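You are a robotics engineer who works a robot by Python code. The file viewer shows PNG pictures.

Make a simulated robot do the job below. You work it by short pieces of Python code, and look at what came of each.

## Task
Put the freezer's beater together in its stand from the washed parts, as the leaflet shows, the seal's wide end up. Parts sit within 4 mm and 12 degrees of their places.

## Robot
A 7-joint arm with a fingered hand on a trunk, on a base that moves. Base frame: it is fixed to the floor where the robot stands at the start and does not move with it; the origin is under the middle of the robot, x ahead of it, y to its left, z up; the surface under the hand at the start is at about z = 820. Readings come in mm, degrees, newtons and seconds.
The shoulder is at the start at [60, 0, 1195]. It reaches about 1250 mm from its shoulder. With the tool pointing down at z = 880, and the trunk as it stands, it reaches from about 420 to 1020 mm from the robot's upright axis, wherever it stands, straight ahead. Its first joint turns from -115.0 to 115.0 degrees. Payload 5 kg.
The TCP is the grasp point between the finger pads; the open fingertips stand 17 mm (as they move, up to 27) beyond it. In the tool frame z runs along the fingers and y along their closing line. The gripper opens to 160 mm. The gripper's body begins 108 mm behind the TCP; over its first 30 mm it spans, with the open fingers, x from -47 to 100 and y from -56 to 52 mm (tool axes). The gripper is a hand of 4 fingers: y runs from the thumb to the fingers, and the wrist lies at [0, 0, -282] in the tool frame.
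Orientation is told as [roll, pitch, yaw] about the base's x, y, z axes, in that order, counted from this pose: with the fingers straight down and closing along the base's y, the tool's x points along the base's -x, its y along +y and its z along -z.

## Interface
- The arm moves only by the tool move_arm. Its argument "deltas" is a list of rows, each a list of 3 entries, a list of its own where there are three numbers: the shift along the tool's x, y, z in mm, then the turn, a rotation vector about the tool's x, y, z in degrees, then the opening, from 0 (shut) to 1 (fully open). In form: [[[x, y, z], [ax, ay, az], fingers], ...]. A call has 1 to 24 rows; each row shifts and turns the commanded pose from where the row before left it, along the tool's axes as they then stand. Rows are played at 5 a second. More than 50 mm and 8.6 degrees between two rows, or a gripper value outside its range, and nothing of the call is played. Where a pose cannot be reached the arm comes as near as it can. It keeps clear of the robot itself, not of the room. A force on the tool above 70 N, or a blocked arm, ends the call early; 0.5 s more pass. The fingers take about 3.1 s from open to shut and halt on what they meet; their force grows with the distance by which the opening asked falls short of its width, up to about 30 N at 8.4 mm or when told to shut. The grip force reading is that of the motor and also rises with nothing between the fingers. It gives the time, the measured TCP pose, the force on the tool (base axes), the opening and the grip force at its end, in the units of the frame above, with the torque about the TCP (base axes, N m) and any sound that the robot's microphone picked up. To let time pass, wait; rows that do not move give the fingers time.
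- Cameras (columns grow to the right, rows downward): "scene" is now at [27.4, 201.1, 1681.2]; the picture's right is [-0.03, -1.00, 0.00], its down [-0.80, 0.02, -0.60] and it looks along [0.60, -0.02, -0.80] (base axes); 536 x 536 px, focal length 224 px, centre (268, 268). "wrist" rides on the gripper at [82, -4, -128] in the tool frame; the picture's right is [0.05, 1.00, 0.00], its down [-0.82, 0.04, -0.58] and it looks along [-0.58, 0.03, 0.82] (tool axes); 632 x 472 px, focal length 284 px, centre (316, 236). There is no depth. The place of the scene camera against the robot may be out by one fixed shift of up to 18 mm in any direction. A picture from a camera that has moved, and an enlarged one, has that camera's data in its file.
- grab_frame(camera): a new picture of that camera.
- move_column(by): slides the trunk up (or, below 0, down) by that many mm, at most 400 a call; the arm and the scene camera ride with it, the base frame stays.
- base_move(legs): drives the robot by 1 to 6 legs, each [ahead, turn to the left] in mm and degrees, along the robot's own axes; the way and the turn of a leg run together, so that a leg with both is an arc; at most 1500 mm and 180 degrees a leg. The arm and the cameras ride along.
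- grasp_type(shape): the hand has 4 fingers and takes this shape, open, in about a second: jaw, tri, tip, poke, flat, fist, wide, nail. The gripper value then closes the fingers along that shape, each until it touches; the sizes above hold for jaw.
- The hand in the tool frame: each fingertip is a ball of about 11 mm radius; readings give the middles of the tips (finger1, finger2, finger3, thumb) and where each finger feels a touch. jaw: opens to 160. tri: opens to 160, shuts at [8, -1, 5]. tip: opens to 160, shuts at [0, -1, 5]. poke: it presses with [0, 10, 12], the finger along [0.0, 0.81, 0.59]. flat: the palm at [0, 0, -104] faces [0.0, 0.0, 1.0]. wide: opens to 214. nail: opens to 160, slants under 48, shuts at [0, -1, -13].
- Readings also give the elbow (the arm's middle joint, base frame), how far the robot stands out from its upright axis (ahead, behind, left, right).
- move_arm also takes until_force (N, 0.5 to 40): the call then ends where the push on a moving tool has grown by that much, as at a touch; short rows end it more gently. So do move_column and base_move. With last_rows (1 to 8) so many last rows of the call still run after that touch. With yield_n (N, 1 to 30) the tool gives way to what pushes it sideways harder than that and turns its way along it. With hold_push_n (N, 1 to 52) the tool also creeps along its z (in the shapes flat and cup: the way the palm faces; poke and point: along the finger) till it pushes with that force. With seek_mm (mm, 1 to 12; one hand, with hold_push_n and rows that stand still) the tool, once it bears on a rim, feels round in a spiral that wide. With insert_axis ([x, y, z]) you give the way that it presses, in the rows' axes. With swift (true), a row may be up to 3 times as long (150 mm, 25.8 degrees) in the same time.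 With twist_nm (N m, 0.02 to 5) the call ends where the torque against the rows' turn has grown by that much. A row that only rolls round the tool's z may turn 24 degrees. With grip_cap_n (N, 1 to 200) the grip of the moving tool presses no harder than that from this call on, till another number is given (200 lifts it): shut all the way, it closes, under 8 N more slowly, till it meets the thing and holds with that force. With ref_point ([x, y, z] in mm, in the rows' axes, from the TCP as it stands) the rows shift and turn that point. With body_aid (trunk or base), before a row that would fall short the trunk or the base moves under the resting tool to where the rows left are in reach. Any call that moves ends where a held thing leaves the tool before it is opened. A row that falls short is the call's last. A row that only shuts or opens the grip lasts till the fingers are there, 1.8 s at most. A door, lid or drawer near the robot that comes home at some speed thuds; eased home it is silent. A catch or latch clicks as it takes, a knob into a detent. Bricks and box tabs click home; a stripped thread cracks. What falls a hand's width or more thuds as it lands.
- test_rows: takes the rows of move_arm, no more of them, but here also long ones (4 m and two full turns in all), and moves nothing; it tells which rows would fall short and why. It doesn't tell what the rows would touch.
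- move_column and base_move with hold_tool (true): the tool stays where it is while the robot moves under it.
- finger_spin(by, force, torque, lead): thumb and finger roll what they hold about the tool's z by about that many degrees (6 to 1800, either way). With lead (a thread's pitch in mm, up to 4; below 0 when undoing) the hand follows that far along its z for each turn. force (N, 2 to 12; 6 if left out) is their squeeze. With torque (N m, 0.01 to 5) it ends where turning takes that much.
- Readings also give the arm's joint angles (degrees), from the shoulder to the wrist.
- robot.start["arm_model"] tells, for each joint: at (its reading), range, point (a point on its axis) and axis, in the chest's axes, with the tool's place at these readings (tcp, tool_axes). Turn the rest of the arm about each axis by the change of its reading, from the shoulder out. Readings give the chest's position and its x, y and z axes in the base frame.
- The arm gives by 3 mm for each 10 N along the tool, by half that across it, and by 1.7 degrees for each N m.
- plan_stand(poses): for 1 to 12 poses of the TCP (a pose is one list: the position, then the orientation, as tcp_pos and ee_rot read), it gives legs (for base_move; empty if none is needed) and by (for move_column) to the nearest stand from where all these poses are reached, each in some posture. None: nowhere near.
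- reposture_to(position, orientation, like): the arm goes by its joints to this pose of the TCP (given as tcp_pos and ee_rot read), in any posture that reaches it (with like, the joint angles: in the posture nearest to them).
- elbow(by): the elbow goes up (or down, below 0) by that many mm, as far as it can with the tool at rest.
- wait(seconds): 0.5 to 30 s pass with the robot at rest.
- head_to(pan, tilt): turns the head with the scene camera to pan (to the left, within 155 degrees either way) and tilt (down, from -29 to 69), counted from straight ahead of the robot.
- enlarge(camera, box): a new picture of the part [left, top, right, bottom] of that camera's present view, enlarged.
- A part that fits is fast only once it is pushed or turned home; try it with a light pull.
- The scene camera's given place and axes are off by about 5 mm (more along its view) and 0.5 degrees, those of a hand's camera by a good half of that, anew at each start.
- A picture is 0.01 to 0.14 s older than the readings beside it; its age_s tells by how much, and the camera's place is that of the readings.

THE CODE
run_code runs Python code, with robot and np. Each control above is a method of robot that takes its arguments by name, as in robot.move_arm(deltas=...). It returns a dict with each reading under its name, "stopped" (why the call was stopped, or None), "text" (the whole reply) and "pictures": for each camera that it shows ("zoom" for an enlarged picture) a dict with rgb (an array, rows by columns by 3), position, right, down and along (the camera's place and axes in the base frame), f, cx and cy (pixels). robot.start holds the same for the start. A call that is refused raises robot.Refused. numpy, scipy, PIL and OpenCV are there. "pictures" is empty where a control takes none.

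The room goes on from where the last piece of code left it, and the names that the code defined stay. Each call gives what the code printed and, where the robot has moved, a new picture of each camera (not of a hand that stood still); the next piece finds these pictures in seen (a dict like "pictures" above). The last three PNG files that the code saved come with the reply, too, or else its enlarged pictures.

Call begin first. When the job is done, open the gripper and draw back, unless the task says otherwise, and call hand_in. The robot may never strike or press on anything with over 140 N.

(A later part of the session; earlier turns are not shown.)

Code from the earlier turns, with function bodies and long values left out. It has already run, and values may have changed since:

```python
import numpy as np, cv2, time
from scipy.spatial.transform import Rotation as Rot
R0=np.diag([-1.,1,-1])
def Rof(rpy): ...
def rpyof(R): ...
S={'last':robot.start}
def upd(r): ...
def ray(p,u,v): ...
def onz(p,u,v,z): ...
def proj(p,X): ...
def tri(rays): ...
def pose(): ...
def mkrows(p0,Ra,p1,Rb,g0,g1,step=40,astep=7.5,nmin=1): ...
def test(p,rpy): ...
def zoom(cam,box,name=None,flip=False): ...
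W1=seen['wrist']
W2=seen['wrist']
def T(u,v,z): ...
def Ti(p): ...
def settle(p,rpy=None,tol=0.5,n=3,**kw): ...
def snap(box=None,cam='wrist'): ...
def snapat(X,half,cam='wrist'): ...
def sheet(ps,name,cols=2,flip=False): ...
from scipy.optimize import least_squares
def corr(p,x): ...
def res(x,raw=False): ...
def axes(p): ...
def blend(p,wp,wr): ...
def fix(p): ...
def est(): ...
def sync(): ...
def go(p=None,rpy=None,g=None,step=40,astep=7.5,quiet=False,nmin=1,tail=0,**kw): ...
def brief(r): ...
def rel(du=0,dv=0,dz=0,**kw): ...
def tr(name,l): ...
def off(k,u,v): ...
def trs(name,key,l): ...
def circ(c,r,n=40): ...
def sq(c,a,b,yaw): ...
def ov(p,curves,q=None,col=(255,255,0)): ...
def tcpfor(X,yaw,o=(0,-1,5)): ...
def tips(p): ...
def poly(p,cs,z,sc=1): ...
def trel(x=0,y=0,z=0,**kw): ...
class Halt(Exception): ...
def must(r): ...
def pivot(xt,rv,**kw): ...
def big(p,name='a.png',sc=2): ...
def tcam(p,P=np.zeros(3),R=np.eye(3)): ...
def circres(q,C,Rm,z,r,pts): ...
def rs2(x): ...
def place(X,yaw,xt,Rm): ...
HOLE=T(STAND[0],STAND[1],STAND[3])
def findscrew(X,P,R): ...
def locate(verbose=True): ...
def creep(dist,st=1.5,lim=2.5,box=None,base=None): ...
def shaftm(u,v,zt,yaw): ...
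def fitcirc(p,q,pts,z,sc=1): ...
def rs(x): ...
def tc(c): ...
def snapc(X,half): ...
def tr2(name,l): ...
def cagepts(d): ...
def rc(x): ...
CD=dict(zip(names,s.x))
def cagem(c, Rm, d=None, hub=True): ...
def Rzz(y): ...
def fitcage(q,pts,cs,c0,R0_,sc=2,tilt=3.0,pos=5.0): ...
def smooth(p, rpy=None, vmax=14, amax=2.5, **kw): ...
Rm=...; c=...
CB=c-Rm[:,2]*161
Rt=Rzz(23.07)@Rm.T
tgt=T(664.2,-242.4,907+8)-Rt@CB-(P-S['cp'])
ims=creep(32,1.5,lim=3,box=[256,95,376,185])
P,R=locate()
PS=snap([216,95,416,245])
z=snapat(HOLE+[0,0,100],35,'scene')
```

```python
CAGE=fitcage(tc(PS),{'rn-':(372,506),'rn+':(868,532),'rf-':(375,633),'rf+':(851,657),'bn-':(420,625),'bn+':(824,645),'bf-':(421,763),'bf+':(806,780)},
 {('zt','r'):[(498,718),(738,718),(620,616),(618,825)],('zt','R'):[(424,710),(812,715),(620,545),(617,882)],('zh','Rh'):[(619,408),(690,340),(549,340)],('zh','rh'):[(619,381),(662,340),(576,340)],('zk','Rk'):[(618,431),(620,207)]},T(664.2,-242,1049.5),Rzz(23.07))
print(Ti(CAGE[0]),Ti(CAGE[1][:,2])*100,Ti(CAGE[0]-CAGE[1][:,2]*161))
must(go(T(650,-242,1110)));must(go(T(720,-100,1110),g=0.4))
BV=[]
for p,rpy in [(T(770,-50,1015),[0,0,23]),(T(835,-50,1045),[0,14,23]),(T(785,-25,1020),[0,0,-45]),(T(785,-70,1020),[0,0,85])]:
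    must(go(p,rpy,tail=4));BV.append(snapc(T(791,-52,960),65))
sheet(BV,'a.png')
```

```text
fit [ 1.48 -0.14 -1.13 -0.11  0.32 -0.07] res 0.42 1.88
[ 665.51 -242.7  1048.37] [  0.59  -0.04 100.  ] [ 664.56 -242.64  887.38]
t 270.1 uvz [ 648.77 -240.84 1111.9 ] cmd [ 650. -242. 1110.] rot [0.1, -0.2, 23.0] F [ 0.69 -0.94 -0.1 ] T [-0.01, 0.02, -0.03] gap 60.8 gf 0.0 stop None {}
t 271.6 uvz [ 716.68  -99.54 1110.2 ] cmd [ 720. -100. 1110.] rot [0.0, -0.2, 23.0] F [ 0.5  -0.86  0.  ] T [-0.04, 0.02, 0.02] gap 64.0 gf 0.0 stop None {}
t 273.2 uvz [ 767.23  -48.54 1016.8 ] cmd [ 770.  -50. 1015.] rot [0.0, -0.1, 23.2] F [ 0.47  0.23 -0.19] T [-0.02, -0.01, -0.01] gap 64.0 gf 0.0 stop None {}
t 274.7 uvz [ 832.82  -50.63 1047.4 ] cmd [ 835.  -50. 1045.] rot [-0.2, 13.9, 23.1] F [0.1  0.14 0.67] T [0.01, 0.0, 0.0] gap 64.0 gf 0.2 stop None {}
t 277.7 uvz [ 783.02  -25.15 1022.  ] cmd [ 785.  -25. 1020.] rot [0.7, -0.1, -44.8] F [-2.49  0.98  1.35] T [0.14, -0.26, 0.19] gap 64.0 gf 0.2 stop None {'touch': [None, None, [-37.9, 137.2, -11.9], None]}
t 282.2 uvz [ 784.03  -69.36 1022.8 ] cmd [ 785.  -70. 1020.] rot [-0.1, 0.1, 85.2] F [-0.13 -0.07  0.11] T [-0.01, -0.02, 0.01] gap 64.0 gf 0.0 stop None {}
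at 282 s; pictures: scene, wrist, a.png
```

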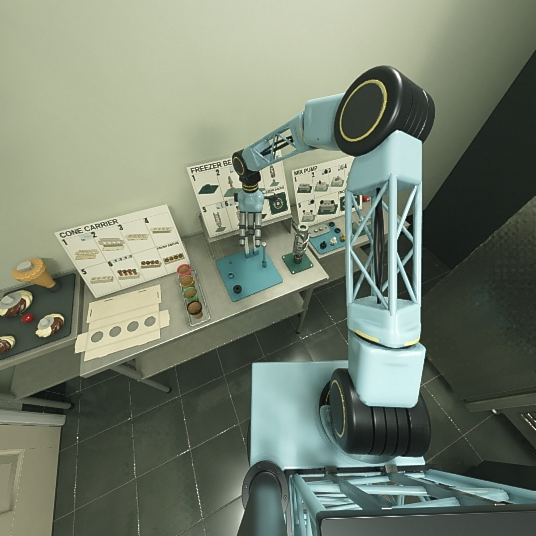

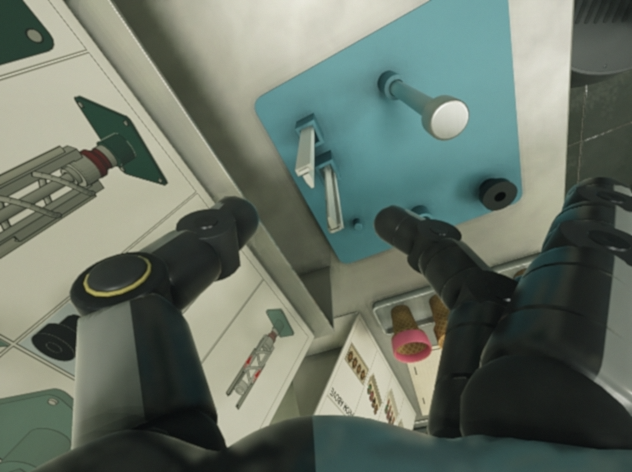

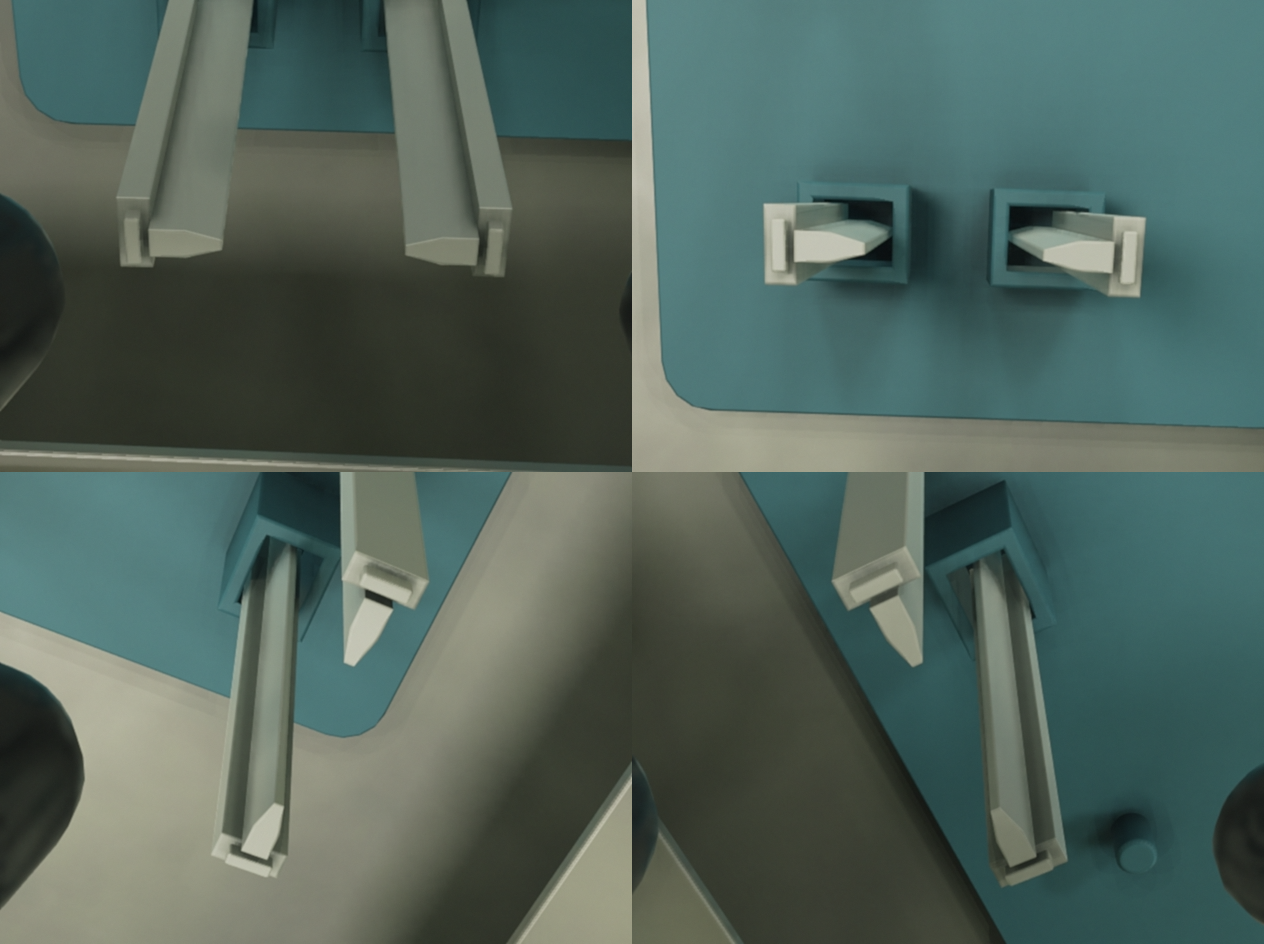

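```python
a=robot.start['pictures']['scene']['rgb'];b=snap(cam='scene')['rgb']
sheet([cv2.resize(x[140:260,170:310],None,fx=4,fy=4,interpolation=cv2.INTER_CUBIC) for x in(a,b)],'a.png')
bn='uR vR yR zR uL vL yL zL w t f'.split()
def bpts(d):
    w,t,f=d['w'],d['t'],d['f']
    # blade frame: origin mid of foot's back at the top; a along u; b towards the fin
    return [(0,'R',[((-w,0),(117,198)),((-w,t),(151,199)),((w,0),(120,265)),((w,t),(153,266)),((0,f),(222,243))]),
    (0,'L',[((-w,0),(511,208)),((-w,t),(479,207)),((w,0),(505,276)),((w,t),(473,275)),((0,f),(406,248))]),
    (1,'R',[((-w,0),(764,204)),((-w,t),(795,204)),((w,0),(766,283)),((w,t),(797,284)),((0,f),(865,245))]),
    (1,'L',[((-w,0),(1146,217)),((-w,t),(1115,215)),((w,0),(1140,297)),((w,t),(1110,295)),((0,f),(1042,253))]),
    (3,'R',[((w,0),(832,581)),((-w,0),(908,546)),((w,t),(849,610)),((-w,t),(920,576)),((0,f),(917,664))]),
    (3,'L',[((w,0),(1003,886)),((-w,0),(1067,861)),((0,f),(997,809))])]
def rb(x):
    d=dict(zip(bn,x));out=[];E=x[len(bn):].reshape(4,6)
    for k,sd,l in bpts(d):
        p=BV[k];q=tcam(p,p['cp']+E[k,:3],Rot.from_rotvec(E[k,3:],degrees=True).as_matrix()@p['cR'])
        for (a_,b_),uv in l:
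            X=T(d['u'+sd],d['v'+sd],d['z'+sd])+Rzz(23+d['y'+sd])@np.array([a_,b_*(1 if sd=='R' else -1),0])
            out+=list(proj(q,X)-np.array(off(k,*uv)))
    return np.r_[out,(E[:,:3]/.7).ravel(),(E[:,3:]/.15).ravel()]
s=least_squares(rb,[791,-79,0,962,791,-26,0,962,6,5,17]+[0]*24);BD=dict(zip(bn,s.x));print({k:round(float(v),2) for k,v in BD.items()},s.fun.std());print(s.x[len(bn):].reshape(4,6))
print(S['last']['joint angles'])
def tests(l):
    p0,Ra=S['cp'],S['cR'];rows=[]
    for p,rpy in l:
        Rb=Rof(rpy);rows+=mkrows(p0,Ra,p,Rb,S['g'],S['g'],step=150,astep=30);p0,Ra=p,Rb
    print(len(rows),robot.test_rows(deltas=rows)['text'])
tests([(T(792,-28,1020),[0,0,113]),(T(792,-28,958),[0,0,113]),(T(792,-28,1160),[0,0,113]),(T(664,-268,1160),[0,0,113]),(T(664,-268,1060),[0,0,113])])
```

```text
{'uR': 790.96, 'vR': -82.51, 'yR': 0.09, 'zR': 961.91, 'uL': 789.76, 'vL': -22.84, 'yL': 2.42, 'zL': 961.91, 'w': 5.93, 't': 4.86, 'f': 15.8} 1.7312095501372011
[[-0.76 -0.25  0.37  0.03  0.05 -0.08]
 [-0.81 -0.73  0.17 -0.06  0.04  0.02]
 [ 0.    0.   -0.   -0.    0.    0.  ]
 [ 1.57  0.99 -0.54  0.02 -0.07  0.05]]
[3.7, 43.2, 34.7, 90.4, -28.4, 55.4, -135.1]
7 every row is in reach
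fingertips at the last pose, as now bent (base frame): [[612.0, -64.0, 1076.0], [676.0, -4.0, 1055.0], [589.0, -8.0, 1075.0], [756.0, 30.0, 1057.0]]
at 282 s; pictures: scene, wrist, a.png
```

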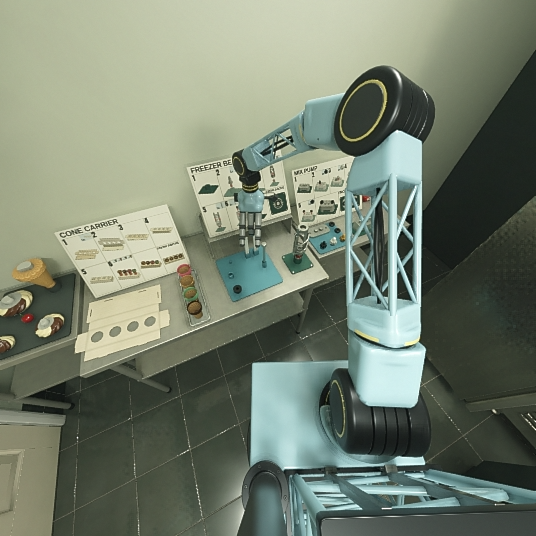

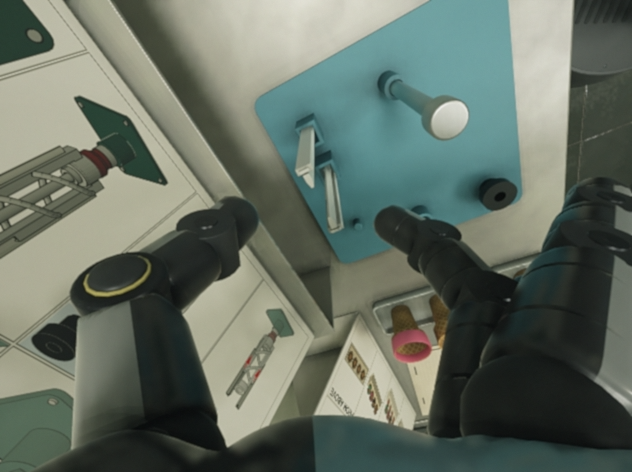

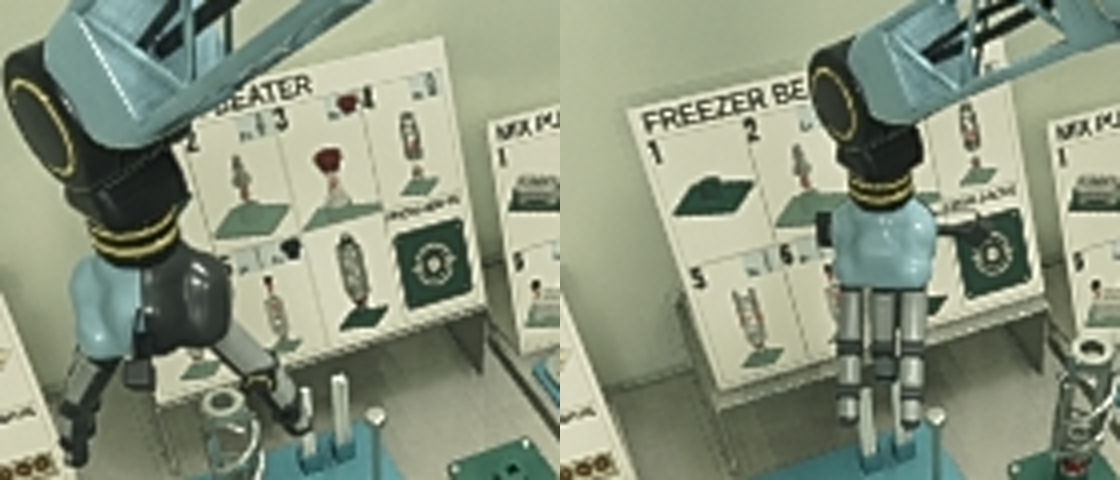

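```python
for n,a,b in [('corner top-left',(408,383),None),('lower right',(113,156),(168,135)),('panel x',(263,263),(346,261)),('panel top',(258,359),(340,378)),('p2',(335,265),(432,266)),('p3',(265,168),(351,153))]:
    if b: X,e=tri([ray(W1,*a),ray(W2,*b)]);print(n,Ti(X),np.array(e))
q=tcam(dict(f=284.4,cx=316,cy=236))
def atx(u,v,x):
    o,d=ray(q,u,v);return o+d*(x-o[0])/d[0]
print('thumb knuckle',atx(145,268,17),atx(101,285,12),'distal',atx(232,220,14),atx(202,225,10),'base',atx(84,440,5))
print('finger knuckle',atx(465,275,12),atx(505,290,8),'distal',atx(412,222,10))
```

```text
lower right [ 868.81 -308.69  931.25] [1.22 1.22]
panel x [ 930.2   -86.6  1061.19] [1.93 1.93]
panel top [ 993.5   -87.76 1181.27] [1.07 1.07]
p2 [ 921.07   13.83 1065.7 ] [0.75 0.75]
p3 [859.46 -87.83 952.04] [0.14 0.14]
thumb knuckle [ 17.   -59.64 -58.53] [ 12.   -73.77 -62.29] distal [ 14.   -39.42 -21.37] [ 10.   -53.82 -20.56] base [   5.    -55.07 -104.46]
finger knuckle [ 12.    56.69 -50.26] [  8.    72.58 -53.58] distal [10.   47.98 -9.5 ]
at 282 s; pictures: none, as the robot has not moved
```

```python
def bladem(c,Rm,L=135,d=None):
    # c: middle of foot's back at top; Rm columns: a, b(towards the fin), up
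    w,t,f=6,5,16
    def W(P): return c+np.array(P,float)@Rm.T
    prof=[(-w,0),(w,0),(w,t),(2.4,t),(2.4,11),(0.7,f),(-0.7,f),(-2.4,11),(-2.4,t),(-w,t),(-w,0)]
    return [W([(a,b,0) for a,b in prof]),W([(a,b,-L) for a,b in prof]),W([(-w,t,0),(-w,t,-L)]),W([(w,t,0),(w,t,-L)]),W([(0,f,0),(0,f,-L)])]
RL=Rzz(23+BD['yL']+180);cL=T(BD['uL'],BD['vL'],BD['zL'])
yL=113+BD['yL']
PIN=(-1.3,0.6,5)
must(go(T(785,-40,1030),[0,0,yL],g=0.17))
must(go(tcpfor(cL+RL@[0,2.5,22],yL,PIN),step=10,until_force=3,tail=3))
print(S['last']['joint angles'])
PS=snapc(cL+[0,0,-35],80);big(ov(PS,bladem(cL,RL),tc(PS)))
z=snapat(cL,45,'scene');big(z,'b.png',1)
```

```text
t 283.7 uvz [ 783.39  -40.41 1031.8 ] cmd [ 785.  -40. 1030.] rot [-0.2, 0.2, 115.3] F [0.33 0.51 0.  ] T [-0.01, 0.02, 0.02] gap 25.9 gf 0.1 stop None {}
t 286.2 uvz [789.08 -25.98 991.  ] cmd [790.52 -26.61 988.91] rot [-0.2, 0.2, 115.2] F [ 0.03 -0.02  0.13] T [0.01, 0.02, -0.02] gap 27.1 gf 0.0 stop None {}
[3.4, 47.6, 40.0, 90.6, -35.7, 55.1, -156.7]
at 286 s; pictures: scene, wrist, a.png, b.png
```

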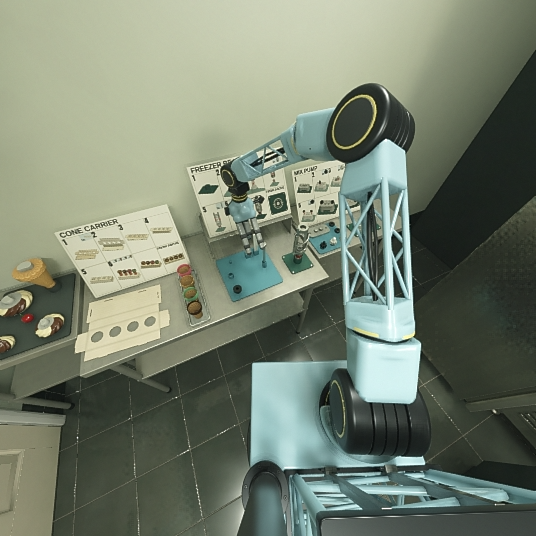

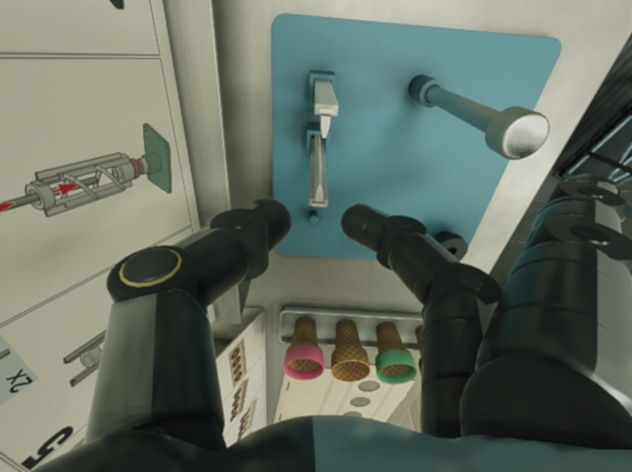

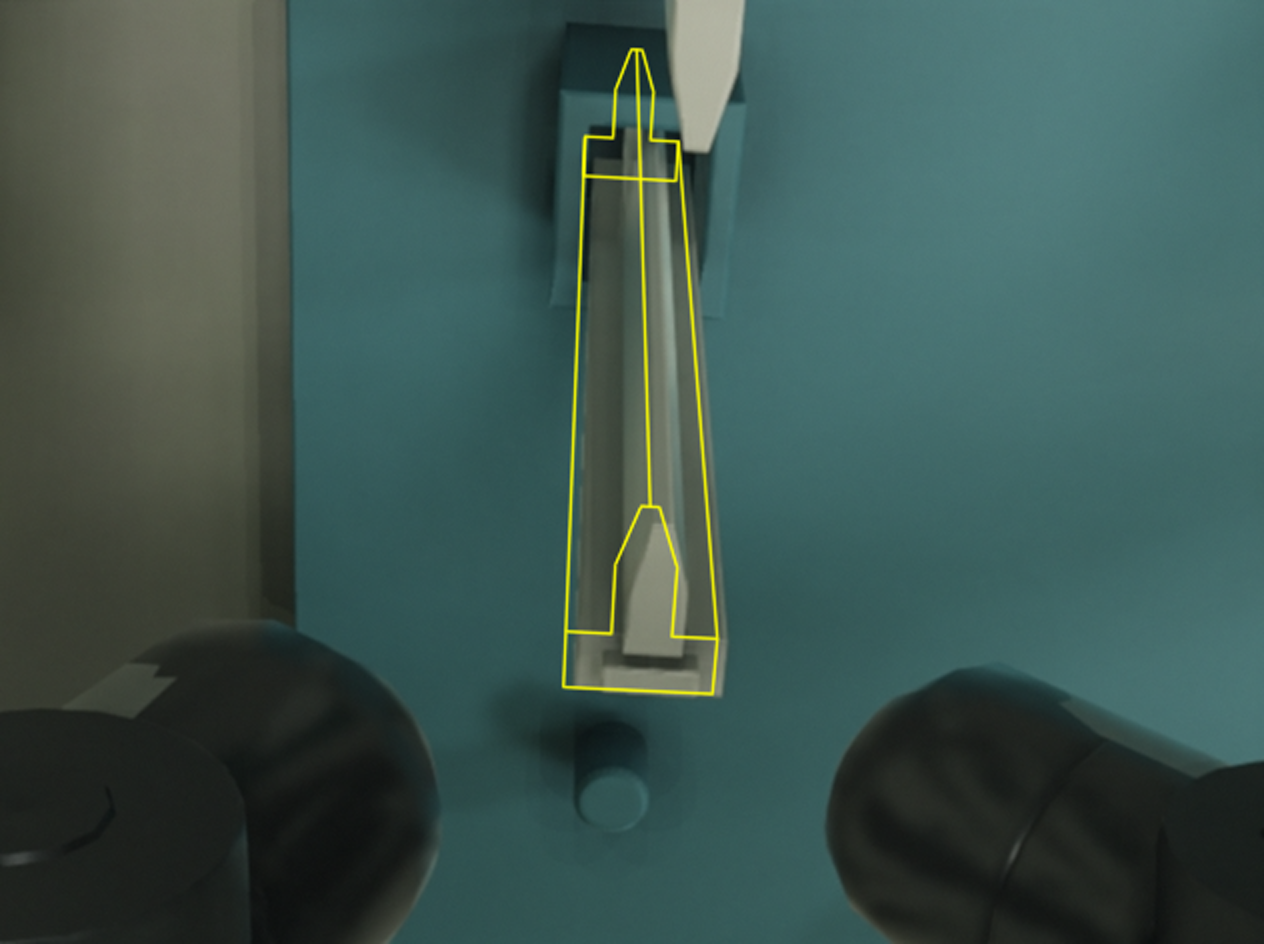

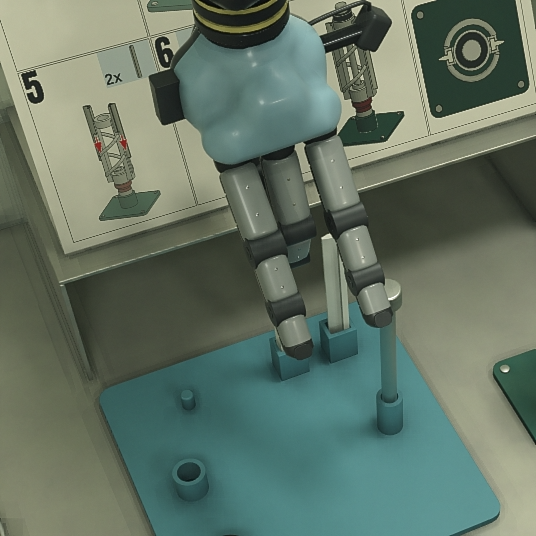

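```python
must(trel(0,0.7,31,step=6,until_force=3,tail=3))
PS=snap([256,165,376,255]);PS['cp'],PS['cR']=S['cp'],S['cR']
big(ov(PS,bladem(cL+S['cR']@[0,0.8,0],RL),tc(PS)))
z=snapat(cL,45,'scene');big(z,'b.png',1)
```

```text
t 288.2 uvz [788.44 -27.99 959.7 ] cmd [789.82 -26.64 957.91] rot [-0.2, 0.2, 115.2] F [ 0.15  0.34 -0.18] T [-0.01, 0.0, 0.03] gap 27.1 gf 0.0 stop None {}
at 288 s; pictures: scene, wrist, a.png, b.png
```

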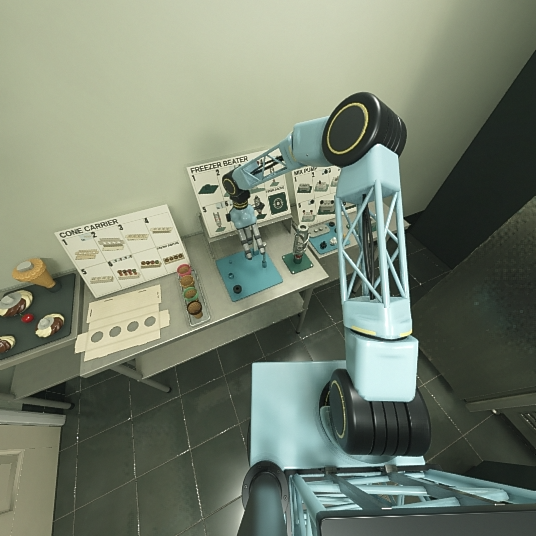

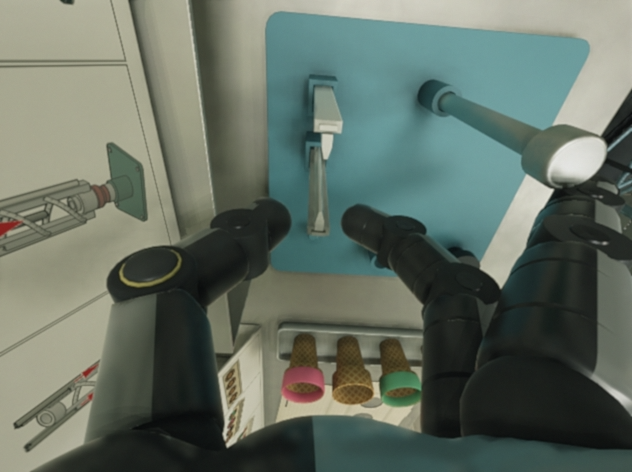

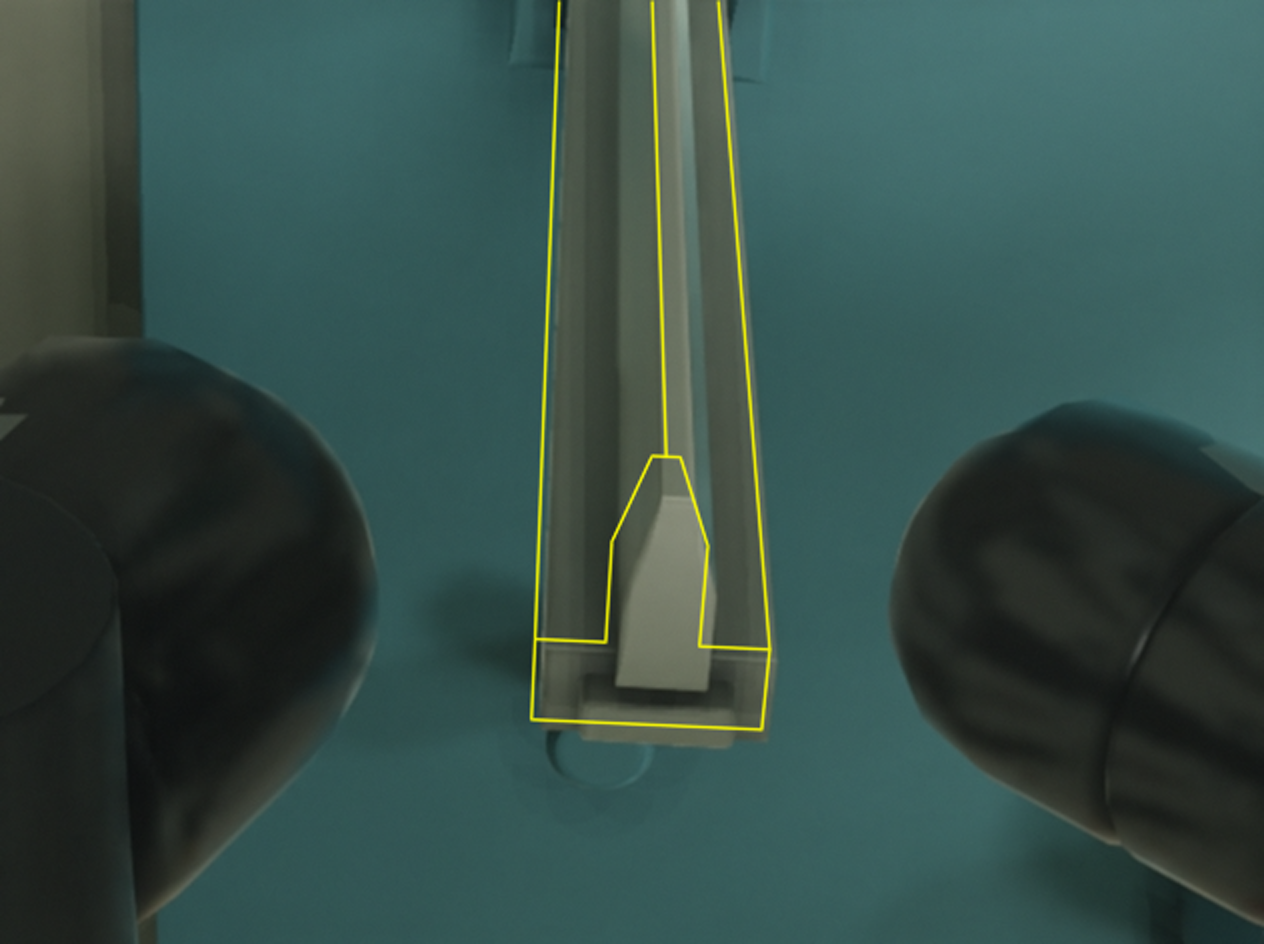

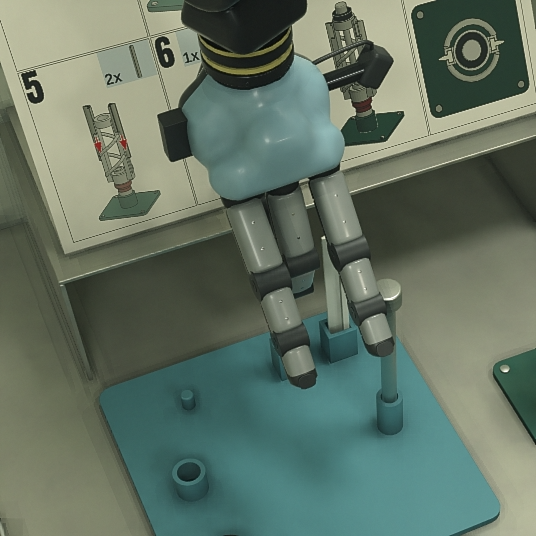

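```python
must(pivot([-1.3,0.9,5],[-3,0,0],tail=2))
go(g=0.105,tail=2)
r=go(g=0,tail=4,grip_cap_n=12)
B4=[240,125,400,245]
ims=[snap(B4)]
for i in range(3):
    r=must(rel(dz=2,tail=3))
    if r['mean force'][2]<-2: break
ims.append(snap(B4))
sheet(ims,'a.png',2)
z=snapat(cL,45,'scene');big(z,'b.png',1)
```

```text
t 289.1 uvz [789.69 -27.87 958.4 ] cmd [790.08 -26.63 957.85] rot [2.8, 0.3, 115.3] F [ 0.05 -0.21  0.64] T [-0.02, 0.02, 0.02] gap 27.1 gf 0.0 stop None {}
t 290.9 uvz [789.62 -27.52 958.6 ] cmd [790.08 -26.63 957.85] rot [2.8, 0.3, 115.3] F [ 0.2  -0.12  0.19] T [-0.02, 0.02, 0.01] gap 16.2 gf 0.7 stop None {}
t 291.6 uvz [789.75 -27.46 958.5 ] cmd [790.24 -27.34 958.22] rot [2.8, 0.3, 115.3] F [ 0.17 -0.07 -0.19] T [-0.03, -0.01, 0.04] gap 10.8 gf 12.0 stop stopped in row 1: the held thing left the tool; the commanded pose is now the measured one {'touch': [None, [-1.7, 5.0, 5.6], None, [-1.3, -6.9, 3.6]]}
t 293.0 uvz [789.27 -27.58 959.7 ] cmd [790.24 -27.34 960.22] rot [2.8, 0.3, 115.3] F [-0.23 -0.    0.05] T [0.01, 0.03, -0.02] gap 10.1 gf 12.3 stop None {'touch': [None, [-0.8, 4.6, 4.3], None, [-1.1, -7.2, 4.4]]}
t 293.9 uvz [789.9  -26.33 962.7 ] cmd [790.24 -27.34 962.22] rot [2.8, 0.3, 115.3] F [ 0.06  0.06 -0.09] T [0.0, 0.01, 0.0] gap 10.1 gf 12.0 stop None {'touch': [None, [-1.2, 5.3, 4.7], None, [-0.7, -6.5, 4.5]]}
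t 294.8 uvz [788.46 -25.39 964.  ] cmd [790.24 -27.34 964.22] rot [2.8, 0.3, 115.3] F [-0.46  0.32 -0.18] T [0.0, 0.0, -0.04] gap 10.1 gf 12.0 stop None {'touch': [None, [-0.7, 4.6, 4.9], None, [-1.1, -6.1, 3.8]]}
at 295 s; pictures: scene, wrist, a.png, b.png
```

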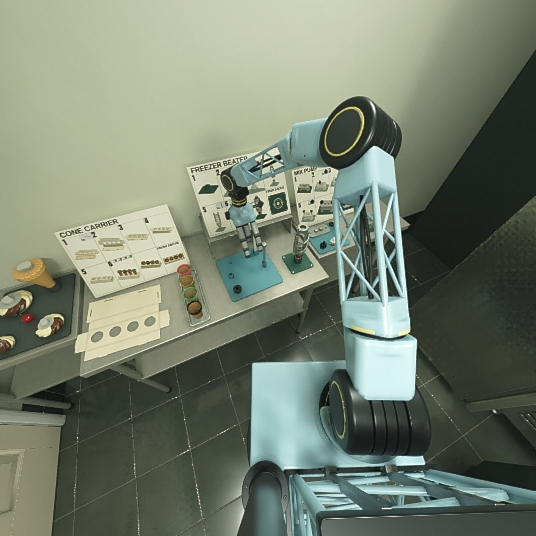

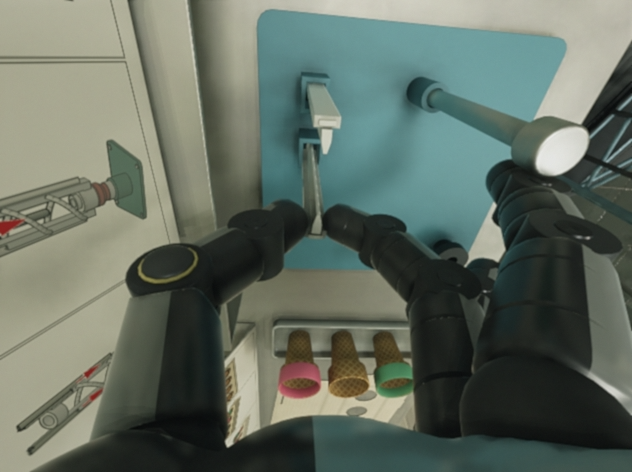

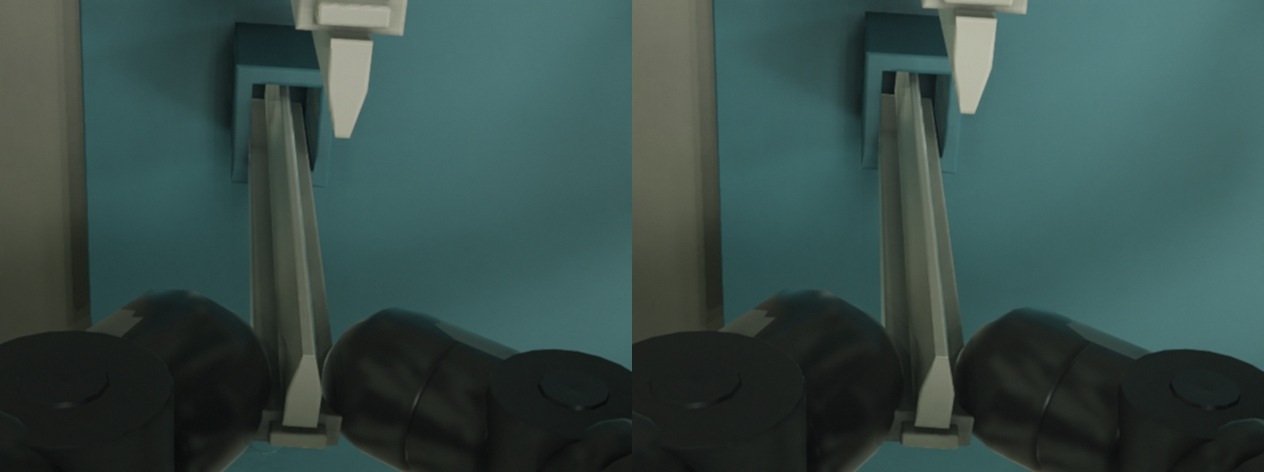

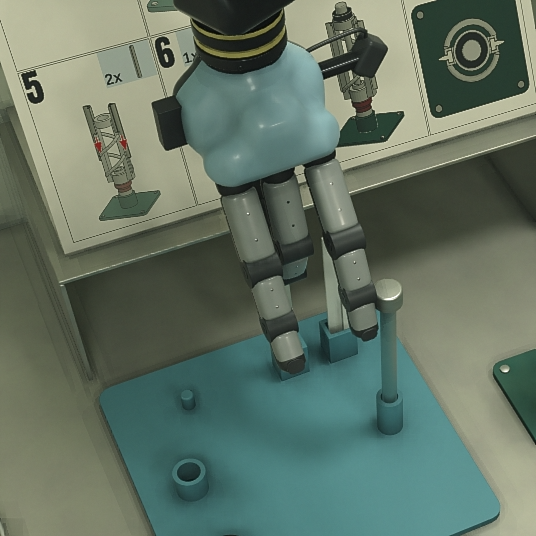

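```python
must(rel(dz=-6.2,step=2,tail=2))
go(g=0.15,tail=3)
ims=[snap(B4)]
must(trel(-2.6,0,0,tail=3));ims.append(snap(B4))
r=go(g=0,tail=6,grip_cap_n=6);ims.append(snap(B4))
r=go(g=0,tail=4,grip_cap_n=12);ims.append(snap(B4))
def touches(n=6):
    a=[]
    for i in range(n):
        r=upd(robot.wait(seconds=.5));t=r.get('touch')
        if t and t[1] and t[3]: a.append(t[1]+t[3])
    print('touch mean',np.mean(a,0) if a else None,len(a),'gap',r['finger_gap'],r['touch'] if 'touch' in r else None)
touches()
sheet(ims,'a.png',2)
```

```text
t 296.1 uvz [789.25 -26.6  959.5 ] cmd [790.24 -27.34 958.02] rot [2.8, 0.3, 115.3] F [-0.13 -0.29  0.02] T [0.04, 0.05, 0.02] gap 10.1 gf 12.3 stop None {'touch': [None, [-0.4, 5.7, 3.8], None, [-1.7, -7.2, 4.4]]}
t 298.3 uvz [789.25 -26.6  959.6 ] cmd [790.24 -27.34 958.02] rot [2.8, 0.3, 115.3] F [-0.07 -0.04  0.05] T [-0.02, -0.01, 0.01] gap 26.1 gf 0.1 stop None {}
t 299.2 uvz [790.22 -23.54 958.9 ] cmd [790.14 -24.75 958.01] rot [2.8, 0.3, 115.3] F [ 0.19  0.63 -0.1 ] T [-0.04, 0.03, 0.0] gap 26.2 gf 0.1 stop None {}
t 301.8 uvz [790.18 -23.63 958.8 ] cmd [790.14 -24.75 958.01] rot [2.8, 0.3, 115.3] F [ 0.2  -0.1   0.14] T [0.01, 0.02, 0.01] gap 9.7 gf 6.3 stop None {'touch': [None, [-0.1, 5.8, 6.1], None, [-0.7, -6.5, 4.1]]}
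t 302.9 uvz [790.18 -23.63 958.8 ] cmd [790.14 -24.75 958.01] rot [2.8, 0.3, 115.3] F [ 0.01  0.03 -0.1 ] T [0.01, 0.0, 0.0] gap 8.9 gf 12.2 stop None {'touch': [None, [0.5, 6.3, 5.0], None, [-0.2, -5.7, 4.2]]}
touch mean [ 0.38  6.15  5.18  0.18 -6.    4.22] 6 gap 8.9 [None, [0.6, 6.6, 5.2], None, [0.4, -6.1, 4.7]]
at 306 s; pictures: scene, wrist, a.png
```

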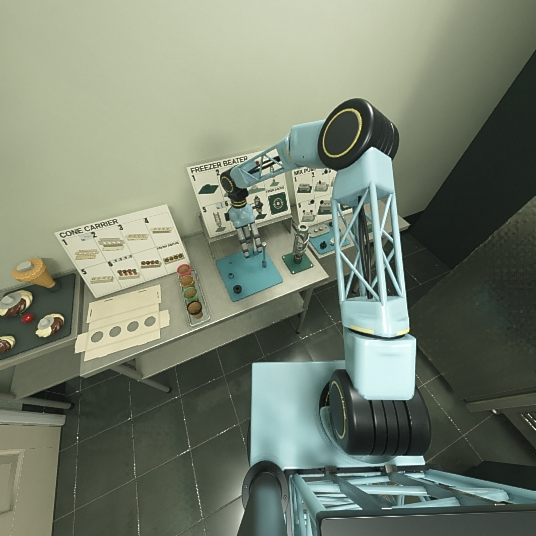

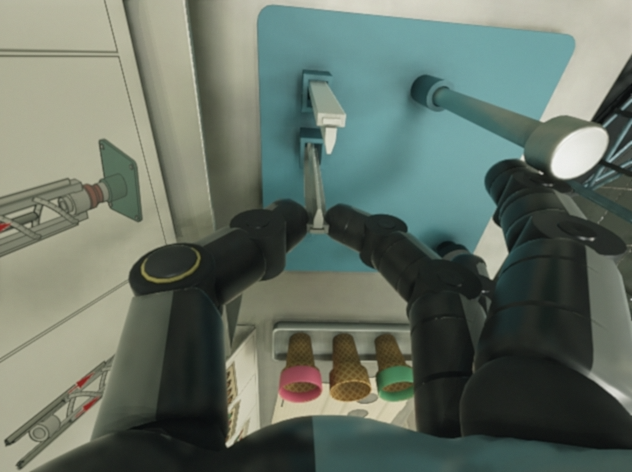

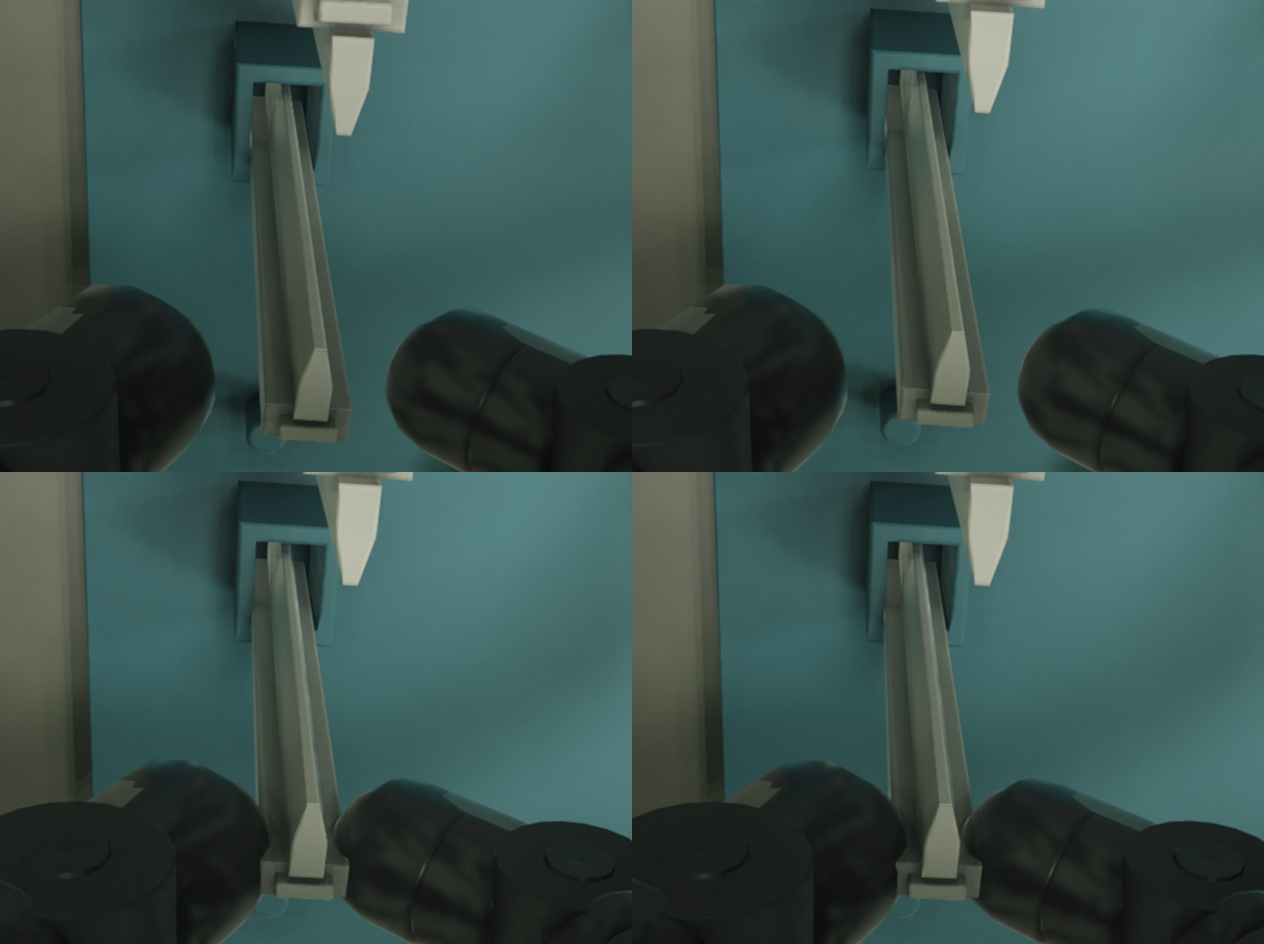

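```python
for i in range(8):
    r=must(rel(dz=4,step=2,tail=3,quiet=True));print(Ti(r['mean force']),r['finger_gap'])
    if r['mean force'][2]<-2: raise Halt('drag')
must(rel(dz=40,step=8,tail=3))
PS=snap(B4);big(PS)
z=snapat(S['cp']-[0,0,60],45,'scene');big(z,'b.png',1)
```

```text
[-0.17  0.4  -0.59] 8.9
[-0.12 -0.02  0.02] 8.9
[-0.44 -0.35  0.27] 8.9
[-0.32 -0.47  0.05] 8.9
[-0.02 -0.02 -0.52] 8.9
[-0.1   0.38 -0.36] 8.9
[-0.18 -0.19 -0.15] 8.9
[-0.13  0.07 -0.21] 8.9
t 316.6 uvz [ 789.46  -25.6  1029.5 ] cmd [ 790.14  -24.75 1030.01] rot [2.8, 0.2, 115.3] F [-0.01  0.19 -0.2 ] T [-0.02, 0.02, 0.02] gap 8.9 gf 12.4 stop None {'touch': [None, [0.1, 6.1, 4.8], None, [0.5, -6.2, 4.8]]}
at 317 s; pictures: scene, wrist, a.png, b.png
```

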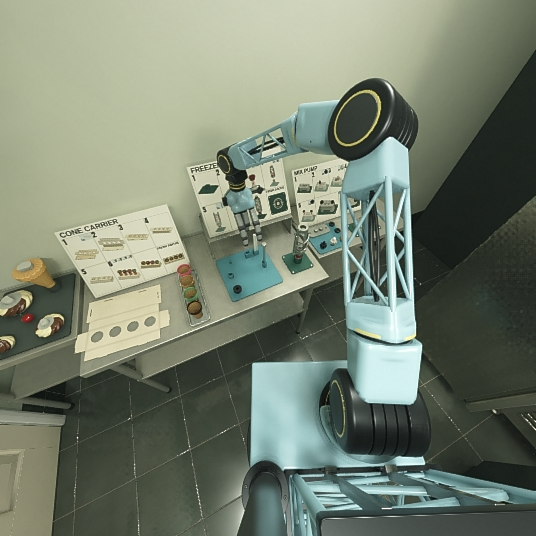

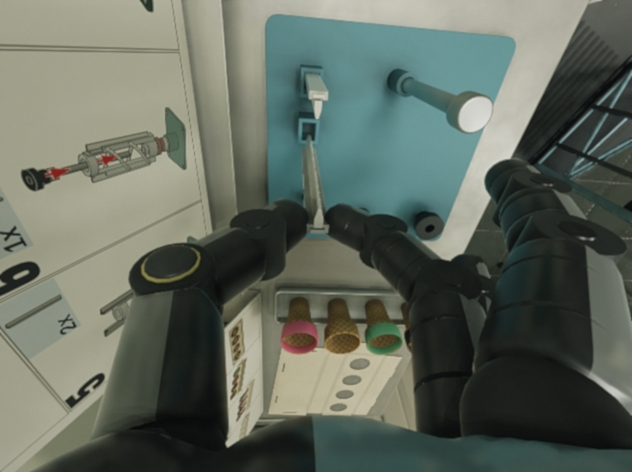

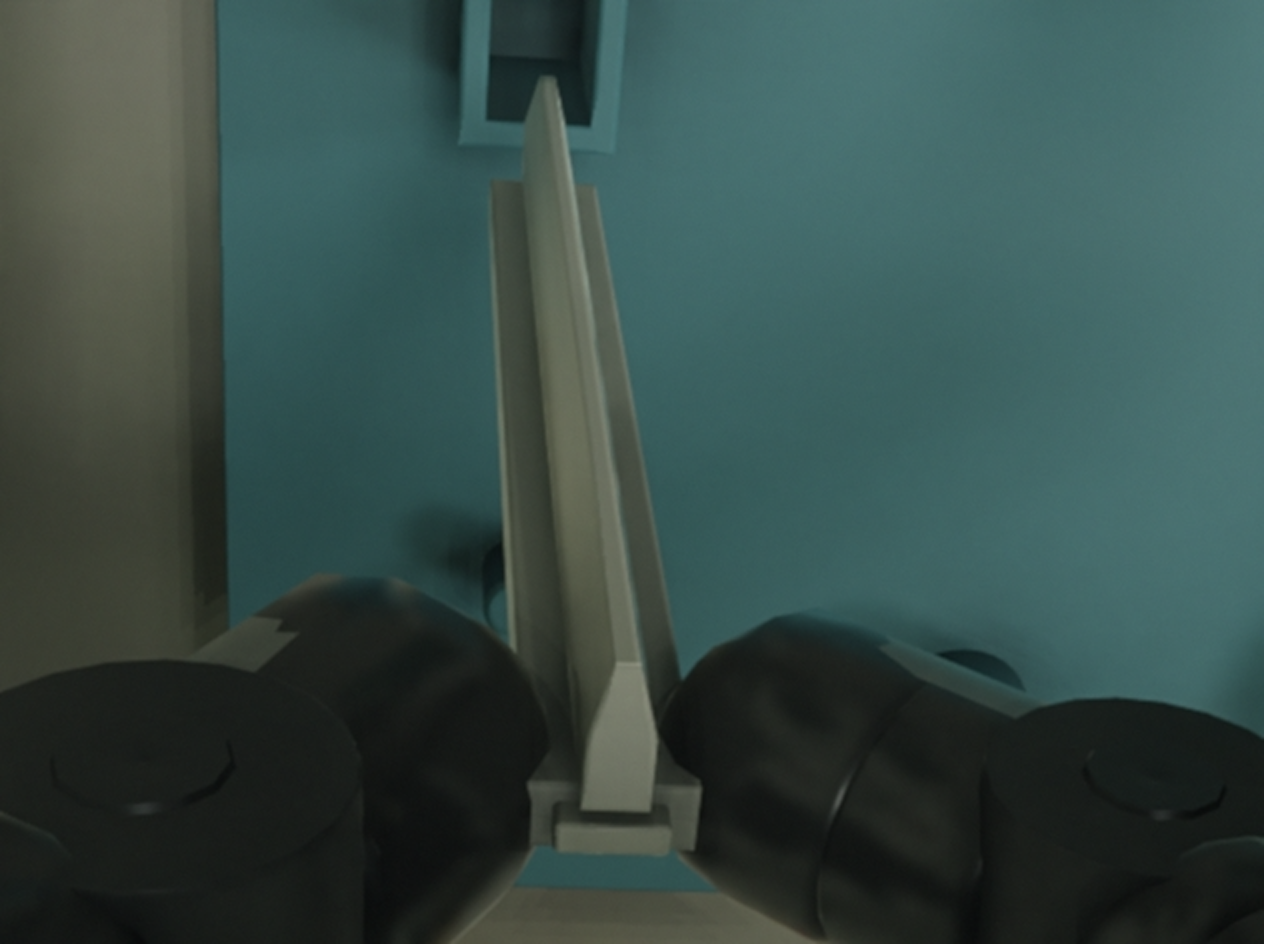

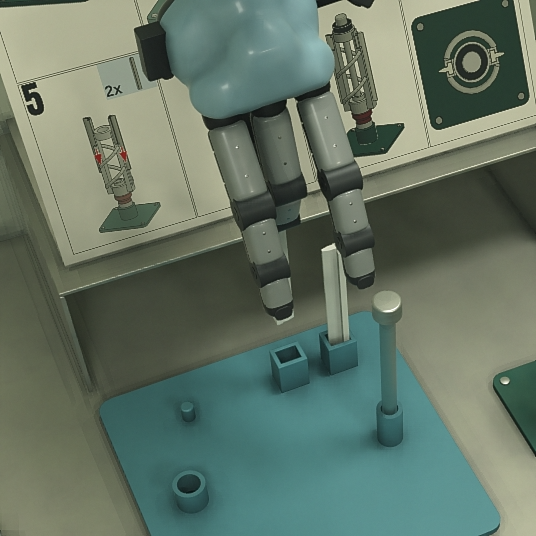

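```python
RB0=np.array([[0,1,0],[1,0,0],[0,0,-1.]]).T
def fitblade(q,pts,L0=131,sL=1.5,sc=2,z0=-3.5):
    def f(x):
        c=x[:3];Rm=Rot.from_rotvec(x[3:6],degrees=True).as_matrix()@RB0;L,e=x[6:8];w,t,fl=5.95,4.9,15.9
        mp={'tf-':(-w,t,0),'tf+':(w,t,0),'tb-':(-w,0,0),'tb+':(w,0,0),'ft':(0,fl,e),'bf-':(-w,t,-L),'bf+':(w,t,-L),'fb':(0,fl,-L-e)}
        out=[]
        for k,uv in pts.items(): out+=list(proj(q,c+Rm@np.array(mp[k]))-np.array(uv)/sc)
        return np.r_[out,(L-L0)/sL,(e-3)/.5,(c[2]-z0)/1.0]
    s=least_squares(f,[0,0,z0,0,0,0,L0,3]);print('blade',s.x,'res',s.fun)
    return s.x[:3],Rot.from_rotvec(s.x[3:6],degrees=True).as_matrix()@RB0,s.x[6]
bc,bR,bL=fitblade(tcam(PS),{'tf-':(529,782),'tf+':(701,785),'tb-':(532,845),'tb+':(694,850),'ft':(627,661),'bf-':(491,181),'bf+':(596,186),'fb':(547,76)})
print('bottom',bc-bR[:,2]*bL)
def slot(side):
    c,Rm=CAGE;Rs=Rm if side>0 else Rm@np.diag([-1,-1,1.])
    return c+Rs@np.array([0,CD['B'],CD['zr']-CD['zt']]),Rs
sp,sR=slot(-1);print(Ti(sp))
def bladepose(sp,sR,db,dz):
    R=sR@bR.T
    return sp+sR@np.array([0,db,dz])-R@(bc-bR[:,2]*bL),R
p,R=bladepose(sp,sR,15,50);print(Ti(p),rpyof(R))
tests([(S['cp']+[0,0,165],rpyof(S['cR'])),(p,rpyof(R)),(p-[0,0,135],rpyof(R))])
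```

```text
blade [ -3.1    0.68  -3.4    2.98  -0.69  -0.19 130.63   2.6 ] res [-0.15  1.01  0.81  0.68 -2.88 -0.56  1.54 -2.09  0.6   0.8   0.77 -0.32 -0.54 -1.05 -0.16  1.47 -0.25 -0.8   0.1 ]
bottom [ -4.68  -6.11 127.05]
[ 665.3  -265.15 1012.89]
[ 666.83 -283.36 1190.12] [  3.32   0.67 112.84]
5 every row is in reach
fingertips at the last pose, as now bent (base frame): [[648.0, -65.0, 1057.0], [711.0, -6.0, 1050.0], [624.0, -10.0, 1056.0], [738.0, 6.0, 1050.0]]
at 317 s; pictures: scene, wrist
```

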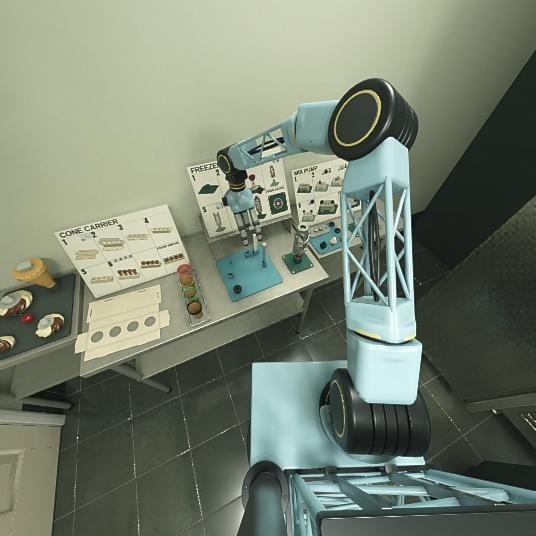

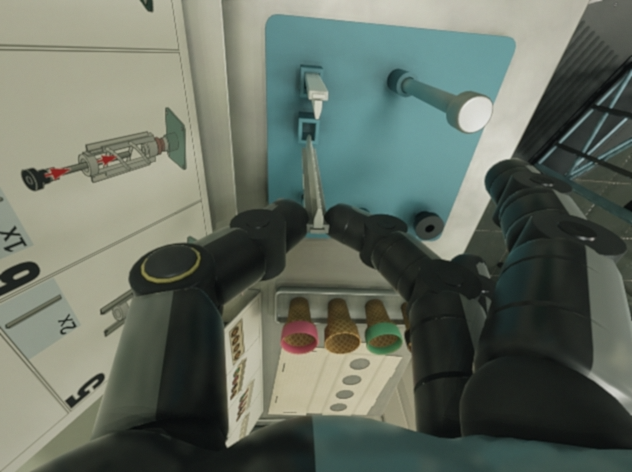

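```python
smooth(T(785,-25,1200),vmax=22)
smooth(p+[0,0,10],R,vmax=25)
print(S['last']['joint angles'],S['last']['elbow'])
p,R=bladepose(sp,sR,10,18);smooth(p,R,vmax=6);upd(robot.wait(seconds=1))
P,R=locate()
PS=snap([256,115,376,205]);PS['cp'],PS['cR']=P,R
big(ov(PS,cagem(*CAGE),tc(PS)))
z=snapat(sp,30,'scene');big(z,'b.png',1.5)
```

```text
t 319.2 uvz [ 784.24  -25.34 1200.2 ] cmd [ 785.  -25. 1200.] rot [2.8, 0.2, 115.3] F [ 0.03 -0.45 -0.1 ] T [0.0, 0.0, 0.02] gap 8.9 gf 11.9 stop None {'touch': [None, [0.3, 5.6, 4.8], None, [0.0, -5.9, 4.0]]}
t 324.1 uvz [ 664.49 -283.91 1199.3 ] cmd [ 666.83 -283.36 1200.12] rot [3.6, 0.5, 113.1] F [-0.01 -0.54 -0.8 ] T [0.03, -0.01, 0.01] gap 8.9 gf 11.9 stop None {'touch': [None, [0.5, 5.9, 4.4], None, [0.3, -5.9, 3.6]]}
[44.8, 44.0, 73.4, 90.8, -42.7, 81.5, -169.4] [339.9, -222.1, 1546.4]
t 326.7 uvz [ 666.43 -278.32 1157.4 ] cmd [ 666.64 -278.35 1158.12] rot [3.5, 0.4, 112.9] F [0.18 0.68 0.2 ] T [0.0, -0.02, -0.01] gap 9.1 gf 12.5 stop None {'touch': [None, [0.0, 5.9, 5.7], None, [-0.3, -5.6, 4.0]]}
locate n 3 d uvz [-0.12  0.1  -0.3 ] rot [ 0.01 -0.    0.13] res [-0.38 -0.45 -0.04  0.31  0.49  0.14]
at 328 s; pictures: scene, wrist, a.png, b.png
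```

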